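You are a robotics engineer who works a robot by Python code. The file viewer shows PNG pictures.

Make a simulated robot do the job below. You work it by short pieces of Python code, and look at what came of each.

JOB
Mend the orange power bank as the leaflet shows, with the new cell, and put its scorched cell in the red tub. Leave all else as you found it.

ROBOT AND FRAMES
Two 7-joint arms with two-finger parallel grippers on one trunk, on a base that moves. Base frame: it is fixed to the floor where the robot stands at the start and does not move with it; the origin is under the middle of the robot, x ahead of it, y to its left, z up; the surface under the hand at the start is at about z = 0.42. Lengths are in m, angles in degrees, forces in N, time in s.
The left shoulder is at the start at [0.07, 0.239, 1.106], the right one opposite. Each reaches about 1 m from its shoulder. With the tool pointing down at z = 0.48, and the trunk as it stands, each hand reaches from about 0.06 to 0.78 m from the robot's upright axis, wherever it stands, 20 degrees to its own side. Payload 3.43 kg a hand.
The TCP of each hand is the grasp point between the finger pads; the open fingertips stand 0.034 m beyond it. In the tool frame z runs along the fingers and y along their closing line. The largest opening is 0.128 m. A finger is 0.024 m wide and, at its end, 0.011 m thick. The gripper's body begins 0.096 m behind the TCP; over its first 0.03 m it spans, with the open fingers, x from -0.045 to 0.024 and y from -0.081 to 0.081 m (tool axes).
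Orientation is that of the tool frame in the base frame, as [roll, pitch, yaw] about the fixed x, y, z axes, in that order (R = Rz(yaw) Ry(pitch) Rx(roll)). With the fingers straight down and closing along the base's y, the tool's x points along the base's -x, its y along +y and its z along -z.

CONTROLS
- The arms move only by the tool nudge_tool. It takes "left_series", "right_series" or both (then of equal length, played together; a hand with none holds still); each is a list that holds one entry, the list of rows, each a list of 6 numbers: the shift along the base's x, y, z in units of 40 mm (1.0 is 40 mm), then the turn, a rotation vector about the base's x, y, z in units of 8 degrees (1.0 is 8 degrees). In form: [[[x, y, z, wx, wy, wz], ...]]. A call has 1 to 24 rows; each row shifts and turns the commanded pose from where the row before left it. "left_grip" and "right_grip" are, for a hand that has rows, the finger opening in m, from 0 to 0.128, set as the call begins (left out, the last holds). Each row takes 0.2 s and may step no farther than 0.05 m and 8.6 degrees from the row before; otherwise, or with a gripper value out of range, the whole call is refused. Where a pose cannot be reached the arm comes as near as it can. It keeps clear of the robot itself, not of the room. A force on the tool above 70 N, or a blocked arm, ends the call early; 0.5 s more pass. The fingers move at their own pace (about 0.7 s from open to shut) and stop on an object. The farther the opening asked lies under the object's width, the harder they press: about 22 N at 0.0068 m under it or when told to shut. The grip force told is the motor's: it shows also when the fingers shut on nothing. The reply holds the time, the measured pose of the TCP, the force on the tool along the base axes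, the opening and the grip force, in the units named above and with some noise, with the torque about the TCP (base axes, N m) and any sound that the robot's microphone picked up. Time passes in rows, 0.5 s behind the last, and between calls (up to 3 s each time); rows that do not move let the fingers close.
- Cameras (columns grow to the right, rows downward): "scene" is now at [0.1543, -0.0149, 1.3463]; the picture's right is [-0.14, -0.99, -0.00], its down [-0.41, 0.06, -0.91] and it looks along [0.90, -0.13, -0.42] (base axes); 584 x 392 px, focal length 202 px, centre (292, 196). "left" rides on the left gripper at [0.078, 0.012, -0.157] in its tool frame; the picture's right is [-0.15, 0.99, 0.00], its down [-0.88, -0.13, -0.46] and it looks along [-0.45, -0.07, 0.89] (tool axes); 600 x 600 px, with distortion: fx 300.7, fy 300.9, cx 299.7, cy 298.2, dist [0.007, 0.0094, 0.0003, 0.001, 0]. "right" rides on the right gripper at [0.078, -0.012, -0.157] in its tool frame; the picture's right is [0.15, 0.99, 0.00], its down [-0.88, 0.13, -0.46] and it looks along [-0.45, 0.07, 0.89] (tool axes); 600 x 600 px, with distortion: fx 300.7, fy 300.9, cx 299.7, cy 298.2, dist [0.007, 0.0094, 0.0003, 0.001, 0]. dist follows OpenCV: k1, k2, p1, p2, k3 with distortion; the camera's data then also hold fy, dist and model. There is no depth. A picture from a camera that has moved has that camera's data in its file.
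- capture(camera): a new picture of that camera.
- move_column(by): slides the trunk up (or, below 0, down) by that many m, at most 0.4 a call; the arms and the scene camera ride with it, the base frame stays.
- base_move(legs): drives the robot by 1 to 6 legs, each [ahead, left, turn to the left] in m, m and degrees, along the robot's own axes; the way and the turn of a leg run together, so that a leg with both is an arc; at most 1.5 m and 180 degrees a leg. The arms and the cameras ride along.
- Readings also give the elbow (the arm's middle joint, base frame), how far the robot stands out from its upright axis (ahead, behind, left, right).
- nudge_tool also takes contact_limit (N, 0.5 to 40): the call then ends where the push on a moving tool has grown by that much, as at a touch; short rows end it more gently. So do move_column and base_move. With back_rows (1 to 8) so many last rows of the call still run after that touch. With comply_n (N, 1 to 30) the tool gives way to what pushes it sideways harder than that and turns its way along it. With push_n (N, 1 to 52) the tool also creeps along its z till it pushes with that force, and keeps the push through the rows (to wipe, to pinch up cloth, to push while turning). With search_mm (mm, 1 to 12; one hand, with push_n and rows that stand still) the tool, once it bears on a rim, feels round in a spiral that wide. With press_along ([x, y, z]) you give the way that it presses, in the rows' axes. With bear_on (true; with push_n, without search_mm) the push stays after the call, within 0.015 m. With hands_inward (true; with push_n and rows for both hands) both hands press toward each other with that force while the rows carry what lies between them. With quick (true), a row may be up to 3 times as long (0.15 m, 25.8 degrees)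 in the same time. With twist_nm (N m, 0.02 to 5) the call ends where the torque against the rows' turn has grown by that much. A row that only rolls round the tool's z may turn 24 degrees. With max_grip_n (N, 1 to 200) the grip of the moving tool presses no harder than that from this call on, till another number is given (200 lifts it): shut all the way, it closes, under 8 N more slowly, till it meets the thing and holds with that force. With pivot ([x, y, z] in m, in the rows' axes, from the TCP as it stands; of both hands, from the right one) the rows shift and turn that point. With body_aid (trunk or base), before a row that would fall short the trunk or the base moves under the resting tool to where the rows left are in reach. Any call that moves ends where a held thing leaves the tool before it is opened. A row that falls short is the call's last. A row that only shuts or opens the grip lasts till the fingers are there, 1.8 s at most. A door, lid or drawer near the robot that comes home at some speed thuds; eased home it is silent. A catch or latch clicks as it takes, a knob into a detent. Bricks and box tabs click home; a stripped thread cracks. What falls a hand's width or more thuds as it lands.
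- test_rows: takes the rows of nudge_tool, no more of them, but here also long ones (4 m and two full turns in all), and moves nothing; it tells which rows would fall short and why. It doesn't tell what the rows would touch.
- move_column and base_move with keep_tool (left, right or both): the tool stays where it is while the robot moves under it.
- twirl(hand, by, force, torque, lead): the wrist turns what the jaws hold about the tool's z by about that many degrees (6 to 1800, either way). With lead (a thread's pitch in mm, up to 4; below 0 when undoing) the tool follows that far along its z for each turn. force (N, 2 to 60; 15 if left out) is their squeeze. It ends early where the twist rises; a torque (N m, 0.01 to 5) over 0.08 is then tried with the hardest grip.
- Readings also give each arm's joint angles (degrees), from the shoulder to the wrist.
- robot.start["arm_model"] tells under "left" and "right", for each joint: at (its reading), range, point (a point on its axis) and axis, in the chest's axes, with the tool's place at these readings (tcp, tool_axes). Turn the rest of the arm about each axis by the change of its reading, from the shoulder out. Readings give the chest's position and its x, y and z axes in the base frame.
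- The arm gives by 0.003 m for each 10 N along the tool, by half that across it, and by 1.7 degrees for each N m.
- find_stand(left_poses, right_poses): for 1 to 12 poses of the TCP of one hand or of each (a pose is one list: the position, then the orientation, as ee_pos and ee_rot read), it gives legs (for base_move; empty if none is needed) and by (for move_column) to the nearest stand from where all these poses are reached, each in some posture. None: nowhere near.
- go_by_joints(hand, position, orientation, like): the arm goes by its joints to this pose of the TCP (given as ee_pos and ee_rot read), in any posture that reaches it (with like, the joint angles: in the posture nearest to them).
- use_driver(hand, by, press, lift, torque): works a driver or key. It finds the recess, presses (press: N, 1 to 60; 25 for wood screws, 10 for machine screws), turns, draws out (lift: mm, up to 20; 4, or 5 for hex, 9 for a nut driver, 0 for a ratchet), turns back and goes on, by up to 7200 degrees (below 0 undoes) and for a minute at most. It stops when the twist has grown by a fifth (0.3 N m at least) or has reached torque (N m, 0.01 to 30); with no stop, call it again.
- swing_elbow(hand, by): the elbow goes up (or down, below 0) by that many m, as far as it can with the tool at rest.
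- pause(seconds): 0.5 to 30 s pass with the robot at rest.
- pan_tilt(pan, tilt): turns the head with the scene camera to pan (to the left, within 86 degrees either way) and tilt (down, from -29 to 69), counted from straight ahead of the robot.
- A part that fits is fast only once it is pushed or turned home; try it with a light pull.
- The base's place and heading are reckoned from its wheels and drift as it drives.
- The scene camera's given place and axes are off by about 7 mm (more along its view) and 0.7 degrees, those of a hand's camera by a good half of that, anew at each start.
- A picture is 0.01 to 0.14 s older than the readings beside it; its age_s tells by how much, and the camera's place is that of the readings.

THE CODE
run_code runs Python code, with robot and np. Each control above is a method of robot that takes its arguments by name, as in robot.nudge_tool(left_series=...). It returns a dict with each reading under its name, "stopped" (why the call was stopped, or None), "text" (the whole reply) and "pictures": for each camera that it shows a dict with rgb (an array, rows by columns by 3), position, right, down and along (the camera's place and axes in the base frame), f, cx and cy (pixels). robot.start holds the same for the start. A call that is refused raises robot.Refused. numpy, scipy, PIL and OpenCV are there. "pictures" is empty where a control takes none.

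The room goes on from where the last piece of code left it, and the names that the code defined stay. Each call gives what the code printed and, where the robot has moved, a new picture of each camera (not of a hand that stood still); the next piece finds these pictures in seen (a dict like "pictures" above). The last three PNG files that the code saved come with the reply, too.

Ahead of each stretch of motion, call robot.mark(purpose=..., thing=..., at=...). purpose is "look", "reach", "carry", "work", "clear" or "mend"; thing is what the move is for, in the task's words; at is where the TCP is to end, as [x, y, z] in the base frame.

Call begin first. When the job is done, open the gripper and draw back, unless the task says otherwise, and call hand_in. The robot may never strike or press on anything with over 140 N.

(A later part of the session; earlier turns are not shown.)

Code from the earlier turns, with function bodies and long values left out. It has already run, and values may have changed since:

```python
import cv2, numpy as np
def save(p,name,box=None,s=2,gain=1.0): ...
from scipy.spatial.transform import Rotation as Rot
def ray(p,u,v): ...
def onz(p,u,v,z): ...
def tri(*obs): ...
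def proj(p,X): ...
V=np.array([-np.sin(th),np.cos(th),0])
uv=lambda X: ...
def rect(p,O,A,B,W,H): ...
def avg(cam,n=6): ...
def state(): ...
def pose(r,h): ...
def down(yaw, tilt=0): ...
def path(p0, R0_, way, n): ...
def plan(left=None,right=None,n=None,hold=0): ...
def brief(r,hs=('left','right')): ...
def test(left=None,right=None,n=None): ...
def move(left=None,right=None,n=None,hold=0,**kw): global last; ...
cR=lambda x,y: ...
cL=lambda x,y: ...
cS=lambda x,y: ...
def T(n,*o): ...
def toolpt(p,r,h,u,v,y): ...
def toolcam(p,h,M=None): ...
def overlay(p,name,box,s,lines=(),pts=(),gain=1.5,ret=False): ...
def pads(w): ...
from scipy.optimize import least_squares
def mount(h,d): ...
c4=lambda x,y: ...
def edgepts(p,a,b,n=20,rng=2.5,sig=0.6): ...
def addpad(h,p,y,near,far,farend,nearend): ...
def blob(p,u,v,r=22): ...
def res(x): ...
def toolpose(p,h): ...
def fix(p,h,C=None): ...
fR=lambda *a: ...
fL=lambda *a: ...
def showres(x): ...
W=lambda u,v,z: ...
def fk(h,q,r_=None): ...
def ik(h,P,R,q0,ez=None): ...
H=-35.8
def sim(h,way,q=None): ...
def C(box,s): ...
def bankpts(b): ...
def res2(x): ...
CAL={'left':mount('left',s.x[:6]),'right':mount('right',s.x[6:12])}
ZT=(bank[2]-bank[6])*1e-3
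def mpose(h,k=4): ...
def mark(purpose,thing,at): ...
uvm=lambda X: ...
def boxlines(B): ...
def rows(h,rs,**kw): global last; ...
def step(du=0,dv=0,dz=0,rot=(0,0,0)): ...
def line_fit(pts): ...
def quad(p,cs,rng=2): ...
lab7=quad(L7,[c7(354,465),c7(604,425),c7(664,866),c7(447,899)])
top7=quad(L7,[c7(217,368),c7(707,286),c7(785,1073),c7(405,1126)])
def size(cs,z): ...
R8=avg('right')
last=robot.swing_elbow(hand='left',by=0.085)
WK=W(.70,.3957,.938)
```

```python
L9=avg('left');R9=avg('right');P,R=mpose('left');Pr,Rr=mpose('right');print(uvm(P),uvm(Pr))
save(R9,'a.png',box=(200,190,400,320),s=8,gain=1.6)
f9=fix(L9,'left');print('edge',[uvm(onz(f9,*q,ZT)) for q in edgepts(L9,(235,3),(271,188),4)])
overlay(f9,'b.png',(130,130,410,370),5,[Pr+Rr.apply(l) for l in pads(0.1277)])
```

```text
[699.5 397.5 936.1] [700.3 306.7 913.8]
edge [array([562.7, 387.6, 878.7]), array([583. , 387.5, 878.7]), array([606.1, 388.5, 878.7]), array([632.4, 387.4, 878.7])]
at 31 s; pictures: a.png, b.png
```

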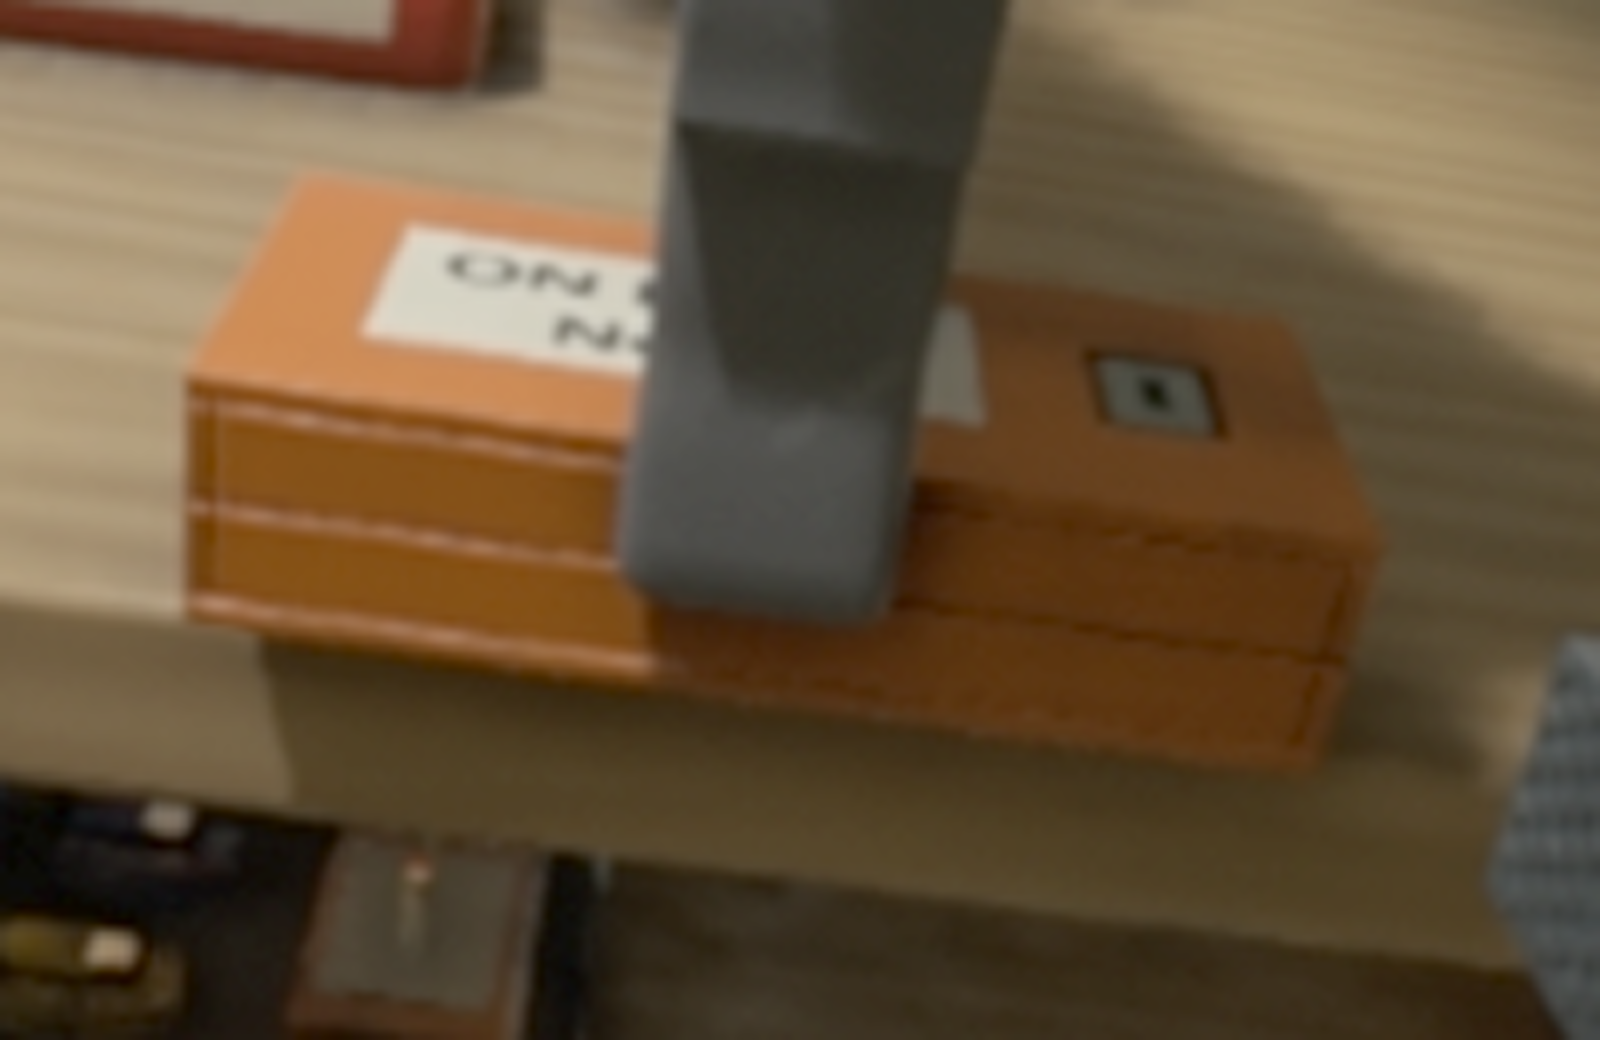

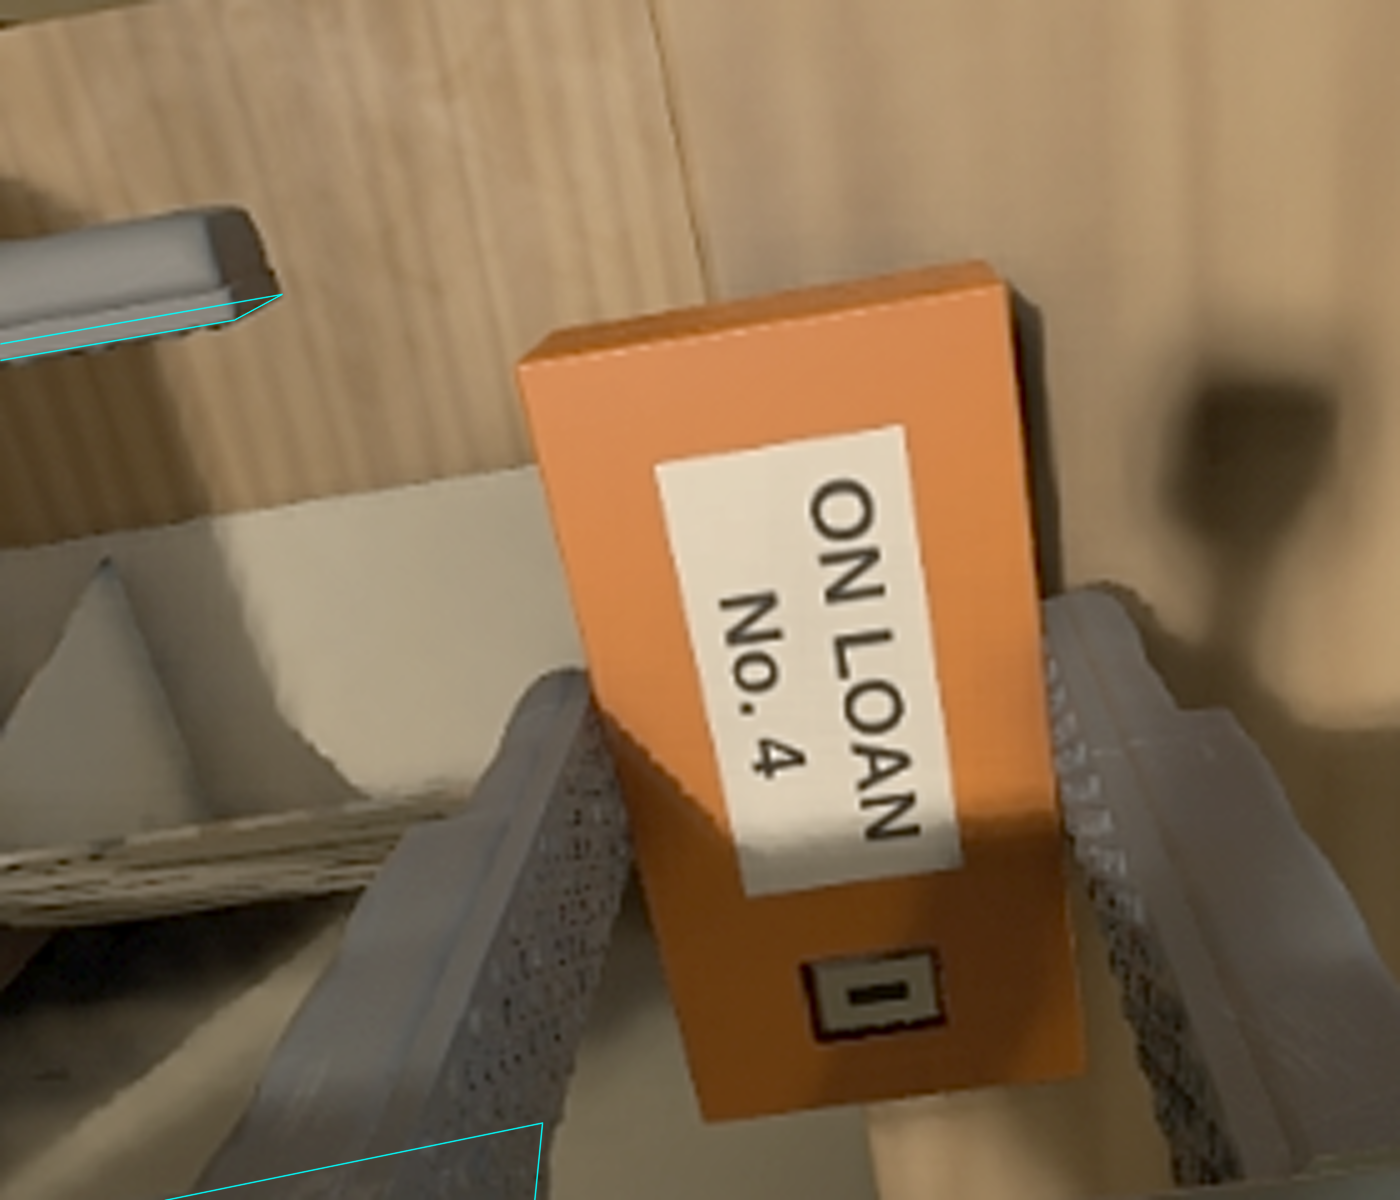

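```python
BL_,BW_,BH_=111.4,57.4,25.0
def bmodel():
    d={}
    for i,(sx,sy) in enumerate([(-1,-1),(-1,1),(1,1),(1,-1)]):
        for a,z in (('t',BH_),('s',BH_/2),('b',0)): d[a+str(i+1)]=np.array([sx*BL_/2,sy*BW_/2,z])
        d['l%d'%(i+1)]=np.array([-42 if sx<0 else 18,sy*15,BH_+.2])
    return d
BM=bmodel();RH=Rot.from_euler('z',H,degrees=True)
def b2w(x,X): return (W(*x[:3])+(RH*Rot.from_euler('xyz',x[3:6],degrees=True)).apply(X))*1e-3
def pnp(obs,x0,sig=(1,1,5)):
    def f(x): return np.r_[np.concatenate([((proj(p,b2w(x,[BM[k] for k in o]))-list(o.values()))/0.3).ravel() for p,o in obs]),(x[3:]-np.array(x0[3:]))/np.array(sig)]
    s=least_squares(f,x0,loss='soft_l1');print('pose',s.x.round(2),'rms',np.sqrt(np.mean(s.fun**2)).round(2));return s.x
c9=C((200,190),8)
pnp([(fix(R9,'right'),dict(t1=c9(187,374),t2=c9(306,170),t3=c9(1287,319),t4=c9(1386,538),b1=c9(184,619),b4=c9(1314,774),s1=c9(186,504),s4=c9(1349,664),l1=c9(360,333),l2=c9(412,222),l3=c9(968,308),l4=c9(987,427)))],[703,397,887,0,0,0])
lab9=quad(L9,lab7);top9=quad(L9,top7);print(lab9-lab7)
def lidobs(top,lab): return {**{'t%d'%(i+1):top[i] for i in range(4)},**{'l%d'%(i+1):lab[i] for i in range(4)}}
pnp([(f9,lidobs(top9,lab9))],[703,397,887,0,0,0])
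RG=W(.7025,.349,.878)
mark("reach","lower shell of the orange power bank",RG)
last=robot.swing_elbow(hand='right',by=0.04);brief(last,['right'])
r=move(left=[(W(.6995,.3945,.930),down(H)),(W(.6995,.3945,.928),down(H))],right=[(W(.7025,.327,.884),down(H-90,-85.5)),(RG,down(H-90,-86))],n=9,hold=3)
L10=avg('left');R10=avg('right');P,R=mpose('left');Pr,Rr=mpose('right');print(uvm(P),uvm(Pr))
save(R10,'a.png',box=(170,180,430,330),s=7,gain=1.6)
overlay(fix(L10,'left'),'b.png',(130,130,410,390),5,[Pr+Rr.apply(l) for l in pads(0.1277)])
```

```text
pose [701.5  401.71 887.     0.08   0.34   0.33] rms 1.27
[[ 0.0299 -0.1224]
 [-0.0436 -0.0688]
 [ 0.0384 -0.0912]
 [-0.0859 -0.0599]]
pose [702.36 396.39 886.05  -0.32   0.57  -0.11] rms 0.81
stopped: None t 31.8
right [0.7457, -0.1608, 0.9135] [-178.8, -82.7, 53.1] F [-0.4, -0.9, -0.1] T [0.0, 0.01, 0.0] w 0.1277 gf 0.2 
   q [69.7, 46.7, -135.9, 112.9, -84.5, -49.9, -36.7] elbow uv (0.821, -0.117, 1.195)
  > chest position: [0.2496, -0.044, 1.326]
stopped: None t 34.2
left [0.7976, -0.0876, 0.9305] [179.7, -0.2, 144.2] F [-0.5, -0.5, -1.7] T [-0.02, 0.0, 0.01] w 0.0574 gf 22.1 
   q [97.8, 1.3, -126.7, 92.7, 97.4, -53.7, 50.7] elbow uv (0.494, 0.581, 1.367)
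right [0.7746, -0.1294, 0.8806] [174.4, -86.0, 59.7] F [-0.4, -0.4, -0.3] T [0.0, 0.01, -0.03] w 0.1277 gf 0.0 
   q [58.1, 43.1, -121.9, 102.5, -90.9, -45.9, -32.8] elbow uv (0.802, -0.105, 1.137)
  > left_mean force: [-0.13, 0.28, -1.49]
  > right_mean force: [-0.37, 0.18, 0.17]
  > left joints allow a turn about the tool's z of: [220.0, -130.0]
  > right joints allow a turn about the tool's z of: [200.0, -140.0]
  > chest position: [0.2494, -0.0442, 1.3264]
[698.8 394.2 930.2] [703.4 348.8 880.4]
at 34 s; pictures: scene, right, left, a.png, b.png
```

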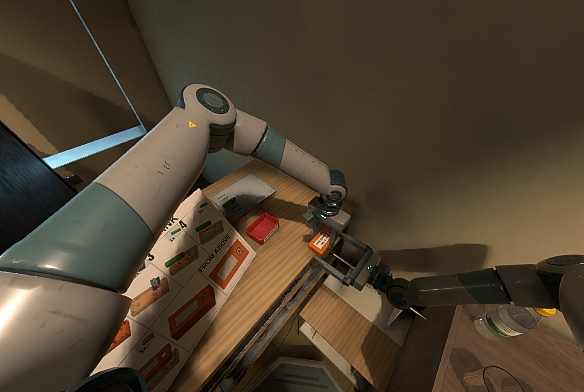

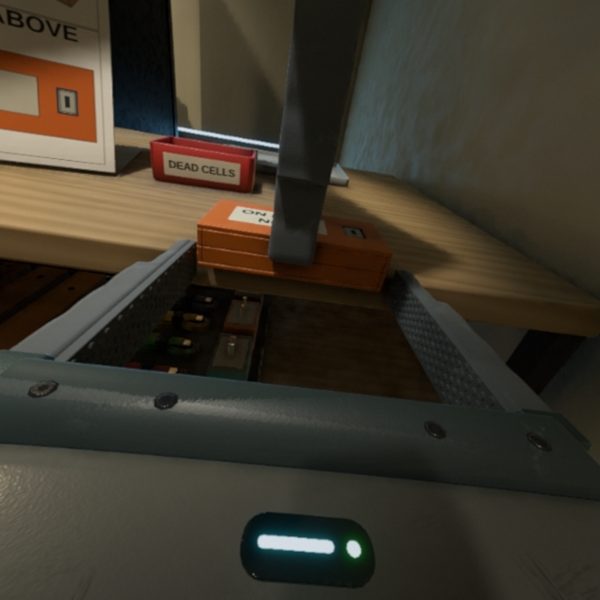

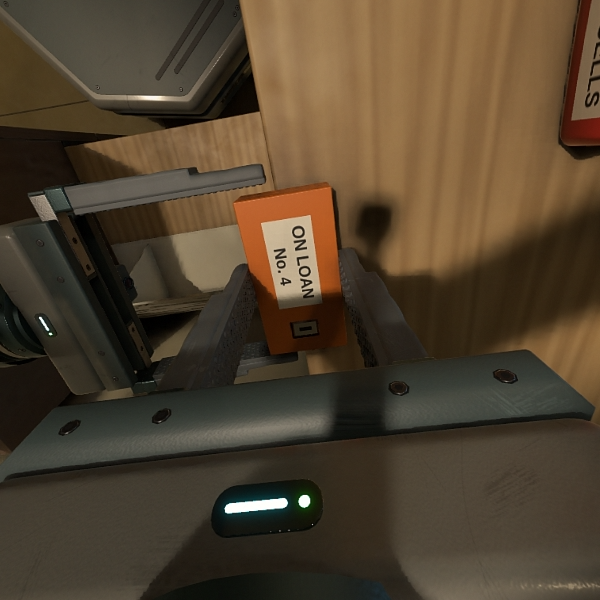

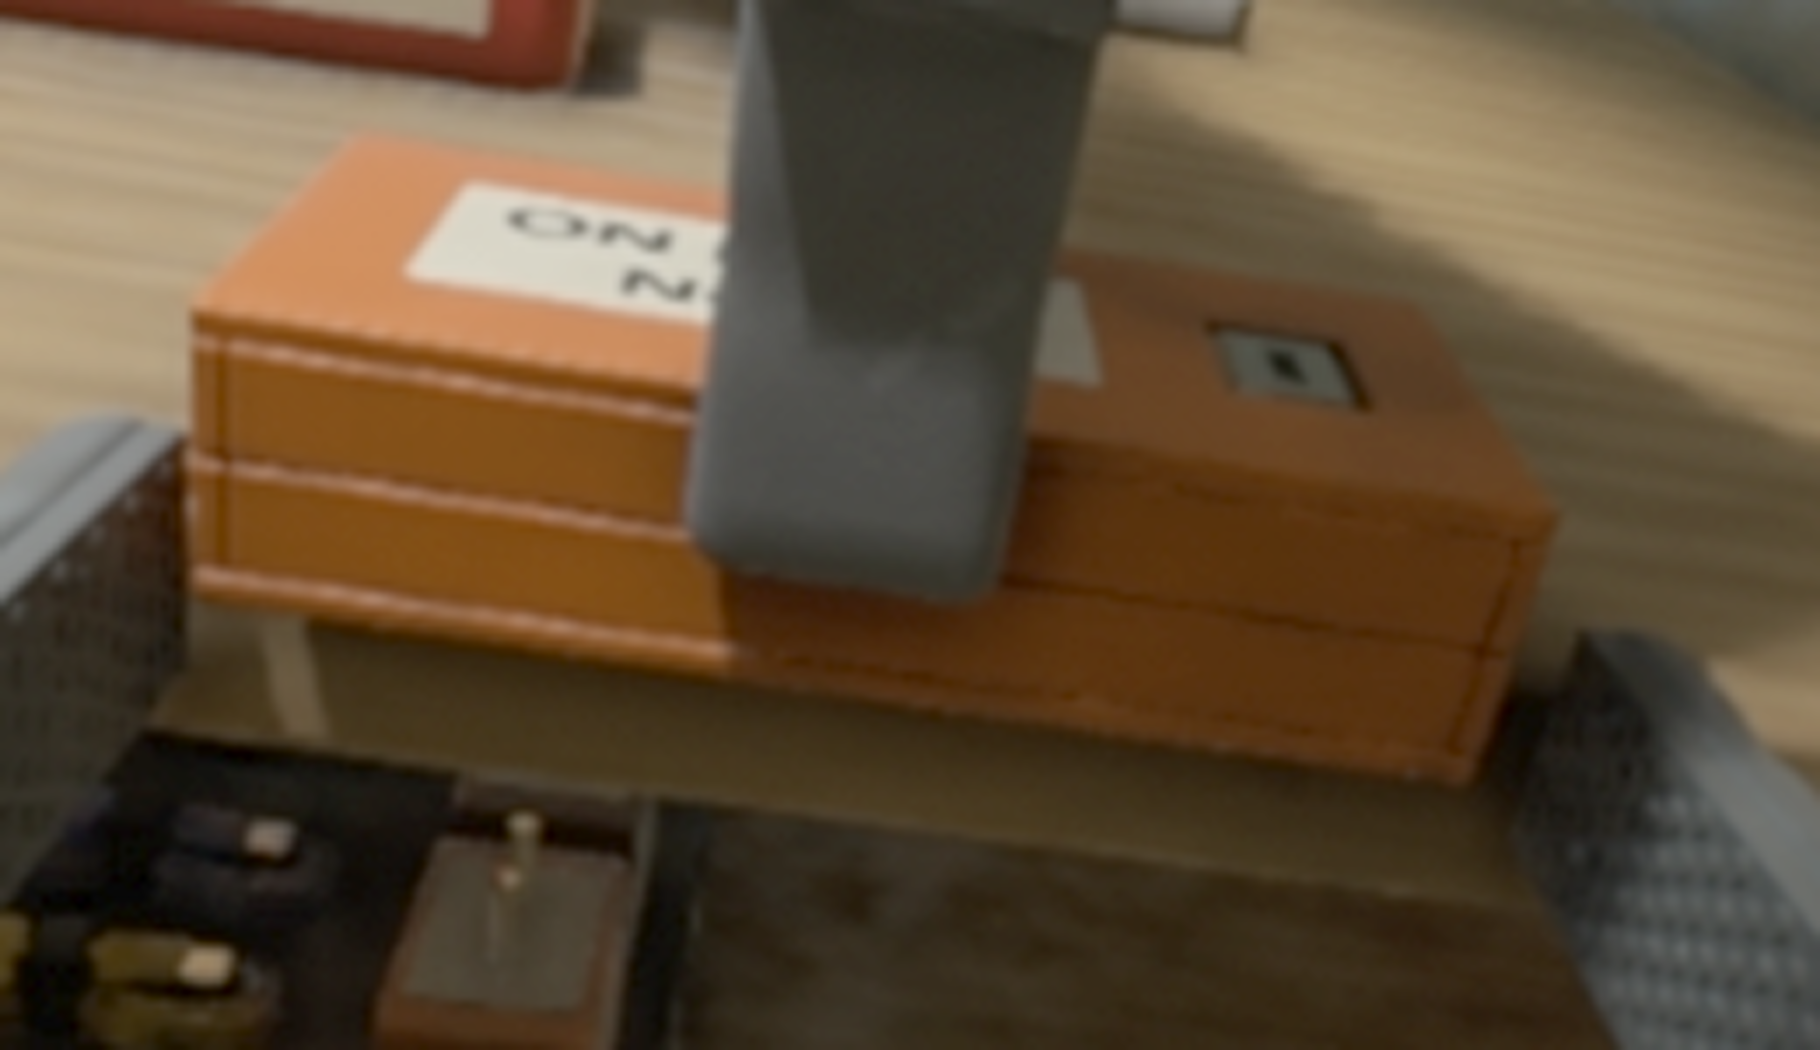

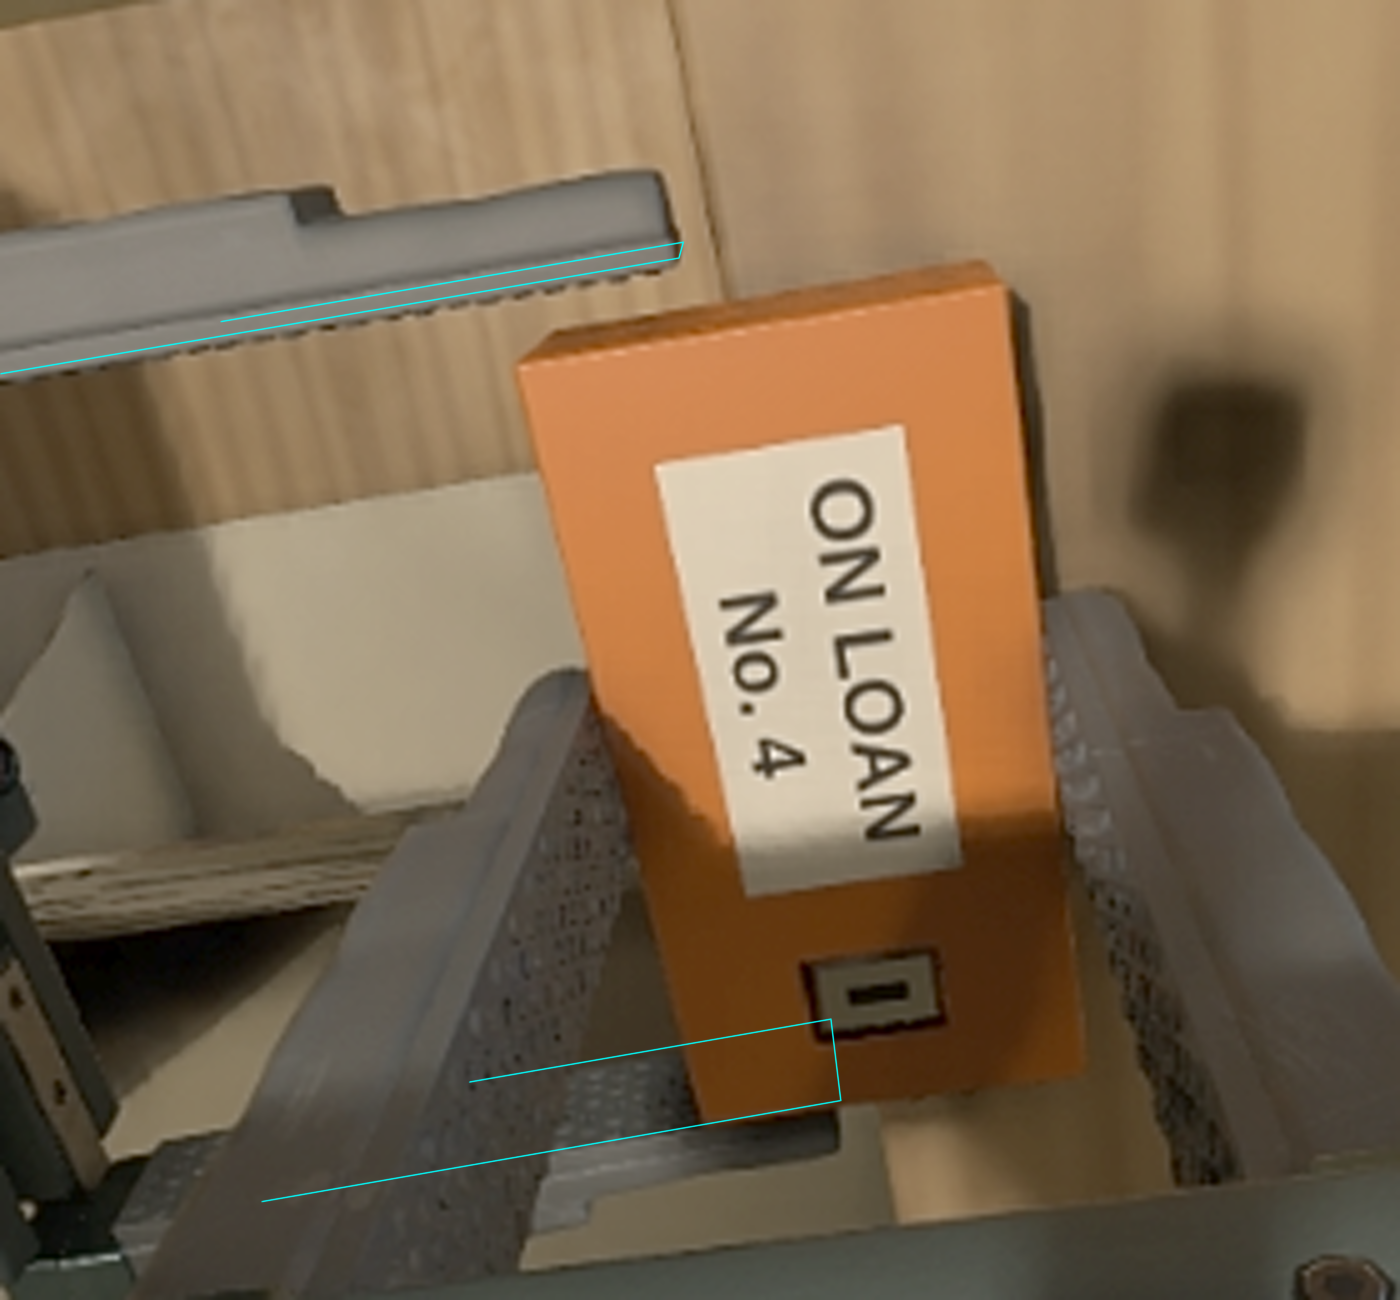

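```python
c10=C((170,180),7)
o10=dict(t1=c10(191,310),t2=c10(358,131),t3=c10(1420,303),t4=c10(1561,511),b1=c10(188,594),b4=c10(1473,792),s1=c10(190,456),s4=c10(1516,656),l1=c10(402,273),l2=c10(472,180),l3=c10(1078,280),l4=c10(1104,388))
xr=pnp([(fix(R10,'right'),o10)],[703,397,887,0,0,0])
f10=fix(L10,'left');xl=pnp([(f10,lidobs(quad(L10,top7),quad(L10,lab7)))],[703,397,887,0,0,0])
print('edge',[uvm(onz(f10,*q,ZT)) for q in edgepts(L10,(238,3),(274,188),4)])
tr=toolcam(R10,'right',CAL)
for zz in (.015,.018,.021): print(zz,{k:(onz(tr,*o10[k],zz)*1e3).round(1)[:2] for k in ('s1','s4','b1','b4')})
Pr,Rr=toolpose(R10,'right');print([uvm(Pr+Rr.apply([.012,y,z])) for y in (-.056,.056) for z in (.034,.015)])
print((Rr*down(H-90,-86).inv()).as_rotvec(degrees=True))
```

```text
pose [700.04 397.   880.98   0.62   0.36   0.08] rms 1.86
pose [702.17 392.72 879.99   0.06   0.46  -0.04] rms 0.28
edge [array([564.2, 387.1, 878.7]), array([583.9, 387. , 878.7]), array([606.4, 386.8, 878.7]), array([632.1, 386.9, 878.7])]
0.015 {'s1': array([ 15.7, -57.7]), 's4': array([14.5, 52. ]), 'b1': array([  3.9, -58. ]), 'b4': array([ 1.7, 51.8])}
0.018 {'s1': array([ 14.7, -58.6]), 's4': array([13.4, 53.1]), 'b1': array([  2.6, -58.9]), 'b4': array([ 0.4, 52.9])}
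0.021 {'s1': array([ 13.6, -59.5]), 's4': array([12.3, 54.2]), 'b1': array([  1.3, -59.8]), 'b4': array([-1., 54.])}
[array([646.9, 384.4, 889.4]), array([646.9, 365.4, 890.8]), array([758.9, 384.1, 890.1]), array([758.9, 365.2, 891.4])]
[-0.1791 -0.3058 -0.1247]
at 34 s; pictures: none, as the robot has not moved
```

```python
def both(ls,rs,**kw):
    global last
    f=lambda a:[[list(map(float,x)) for x in a]]
    last=robot.nudge_tool(left_series=f(ls),right_series=f(rs),**kw);brief(last);return last
mark("reach","lower shell of the orange power bank",W(.701,.351,.878))
r=both([step(0,0,-1.1,-0.12*V)]*2+[step()]*3,[step(-1.2,1.1,-1.1,0.2*V)]*2+[step()]*3)
L11=avg('left');R11=avg('right');P,R=mpose('left');Pr,Rr=mpose('right');print(uvm(P),uvm(Pr))
save(R11,'a.png',box=(170,180,430,330),s=7,gain=1.6)
save(L11,'b.png',box=(130,130,410,390),s=5,gain=1.5)
```

```text
stopped: None t 35.9
left [0.7968, -0.0893, 0.9286] [179.7, 0.2, 144.2] F [0.6, 0.1, 2.1] T [0.11, 0.17, -0.01] w 0.0574 gf 22.0 
   q [97.8, 1.4, -126.9, 93.1, 96.6, -53.1, 51.3] elbow uv (0.495, 0.58, 1.367)
right [0.7731, -0.1244, 0.8767] [-179.7, -86.3, 53.8] F [-0.1, 0.5, 0.2] T [-0.02, 0.01, -0.02] w 0.1277 gf 0.0 
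   q [57.5, 42.5, -121.7, 101.8, -91.4, -46.4, -32.2] elbow uv (0.797, -0.101, 1.133)
  > left_mean force: [0.3, 0.13, -0.17]
  > right_mean force: [0.04, -0.05, -0.17]
  > left joints allow a turn about the tool's z of: [220.0, -130.0]
  > right joints allow a turn about the tool's z of: [200.0, -140.0]
  > chest position: [0.2492, -0.0441, 1.3265]
[698.7 393.6 928.5] [700.8 351.7 876.6]
at 36 s; pictures: scene, right, a.png, b.png
```

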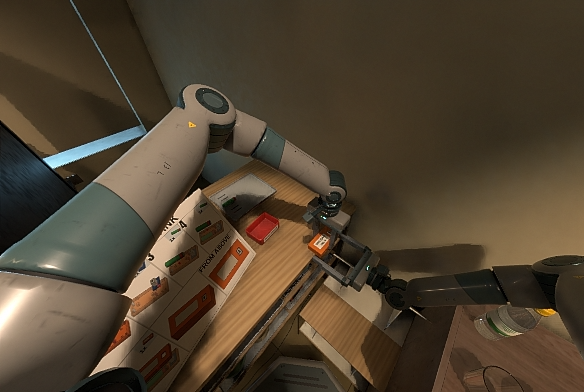

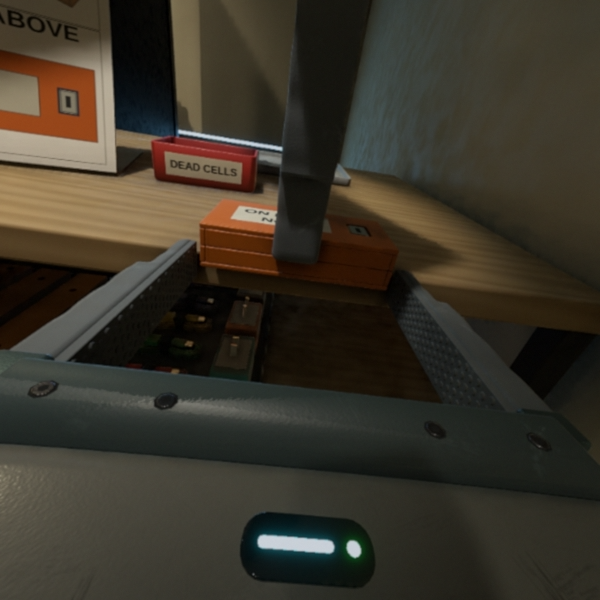

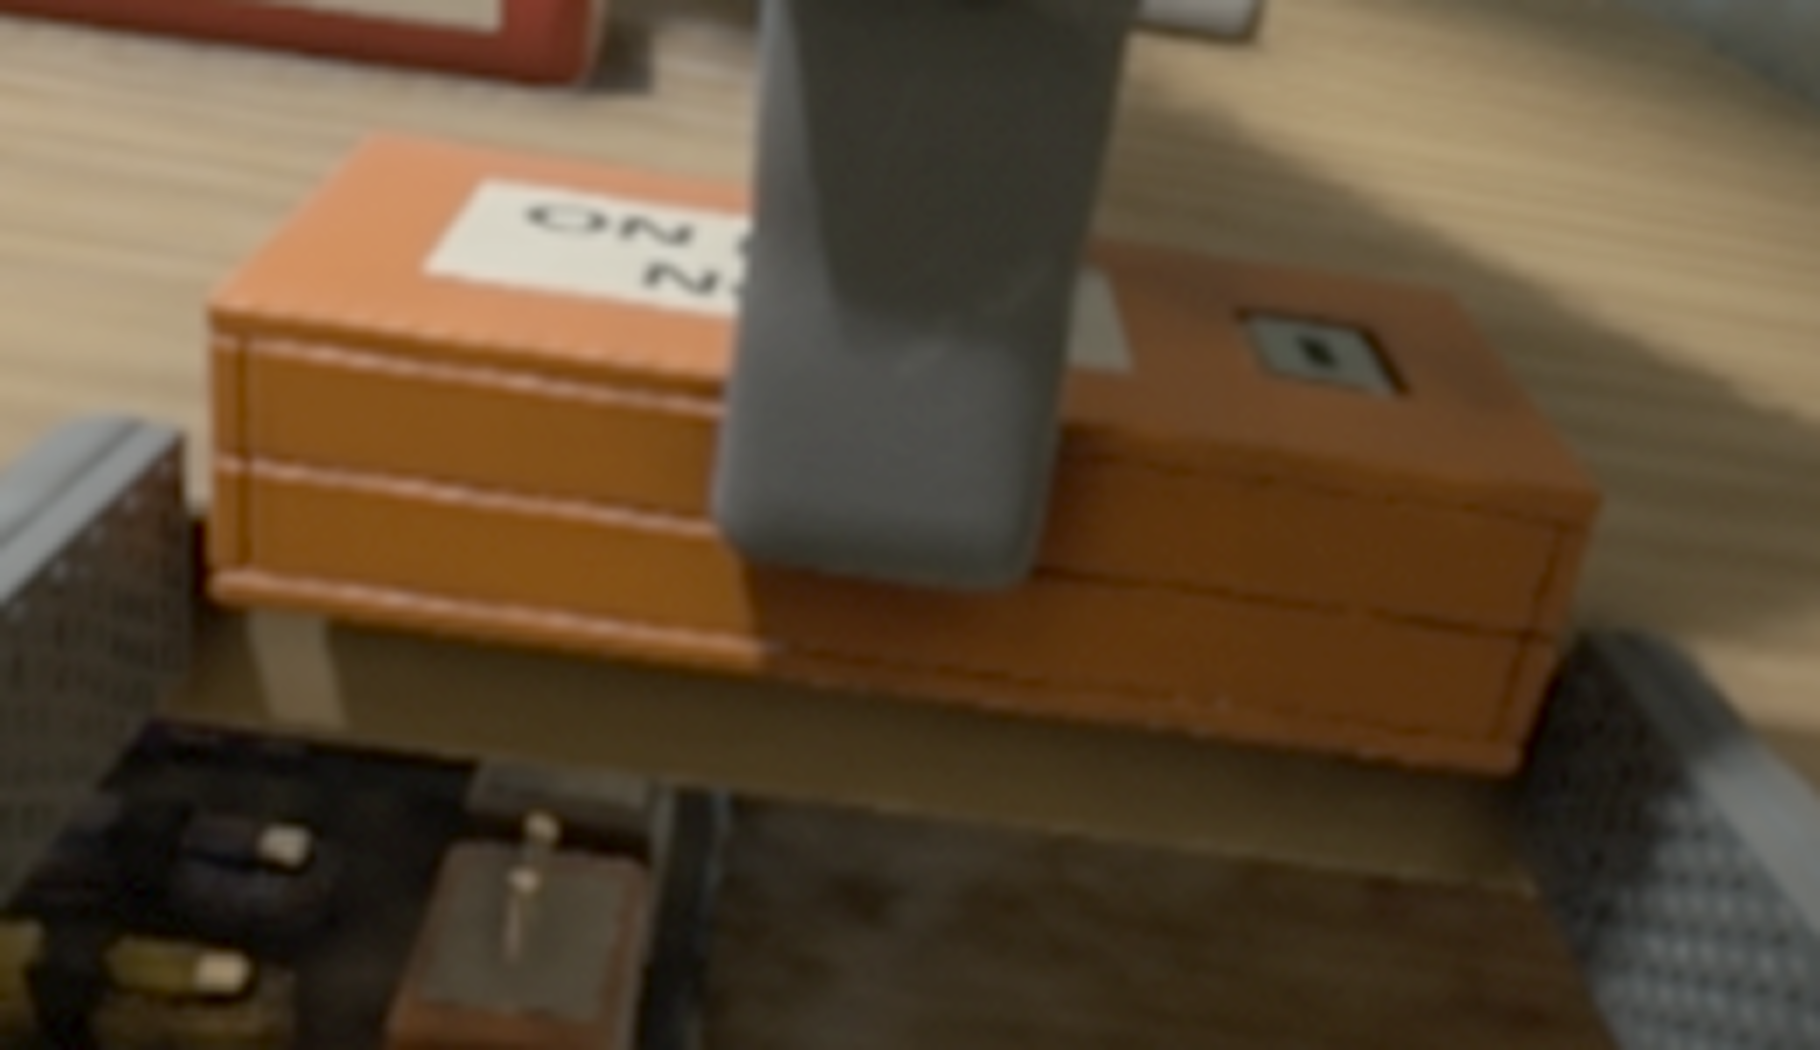

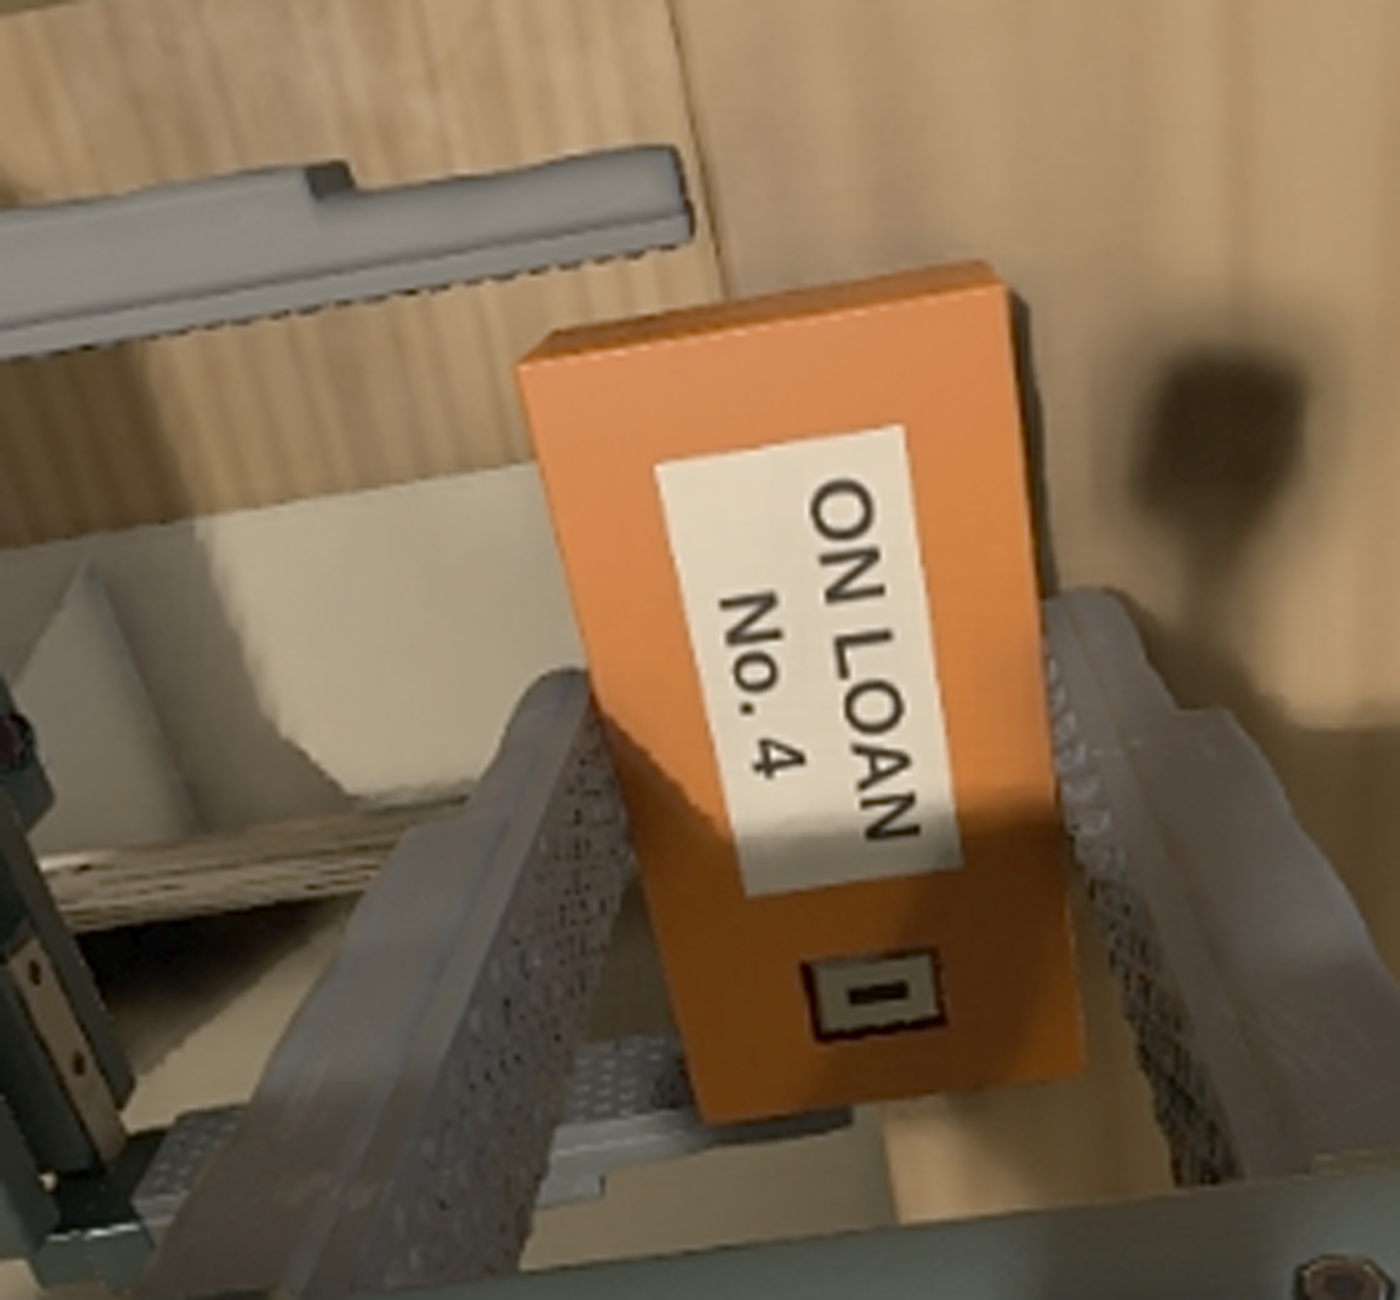

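```python
mark("reach","lower shell of the orange power bank",W(.701,.3517,.877))
r=rows('right',[step()],right_grip=0.0)
L12=avg('left');R12=avg('right');P,R=mpose('left');Pr,Rr=mpose('right');print(uvm(P),uvm(Pr));LIDHOME=(P,R)
save(R12,'a.png',box=(170,180,430,330),s=7,gain=1.6)
save(L12,'b.png',box=(130,130,410,390),s=5,gain=1.5)
```

```text
stopped: None t 36.9
left [0.7971, -0.0895, 0.9285] [179.7, 0.2, 144.4] F [2.6, -0.6, 2.5] T [0.1, 0.1, 0.07] w 0.0574 gf 22.2 
   q [97.8, 1.3, -126.9, 92.9, 96.8, -53.3, 51.3] elbow uv (0.497, 0.583, 1.363)
right [0.773, -0.1242, 0.8767] [-178.8, -86.4, 53.1] F [-3.2, 0.5, 0.7] T [-0.01, -0.05, 0.04] w 0.1114 gf 21.8 
   q [57.6, 42.5, -121.8, 101.6, -91.7, -46.4, -31.7] elbow uv (0.798, -0.102, 1.133)
  > left_mean force: [1.47, -0.39, 2.08]
  > right_mean force: [-1.37, 0.17, 0.09]
  > right joints allow a turn about the tool's z of: [200.0, -140.0]
  > chest position: [0.2496, -0.0425, 1.3261]
[699.6 393.6 928.3] [700.  352.  876.5]
at 37 s; pictures: scene, right, a.png, b.png
```

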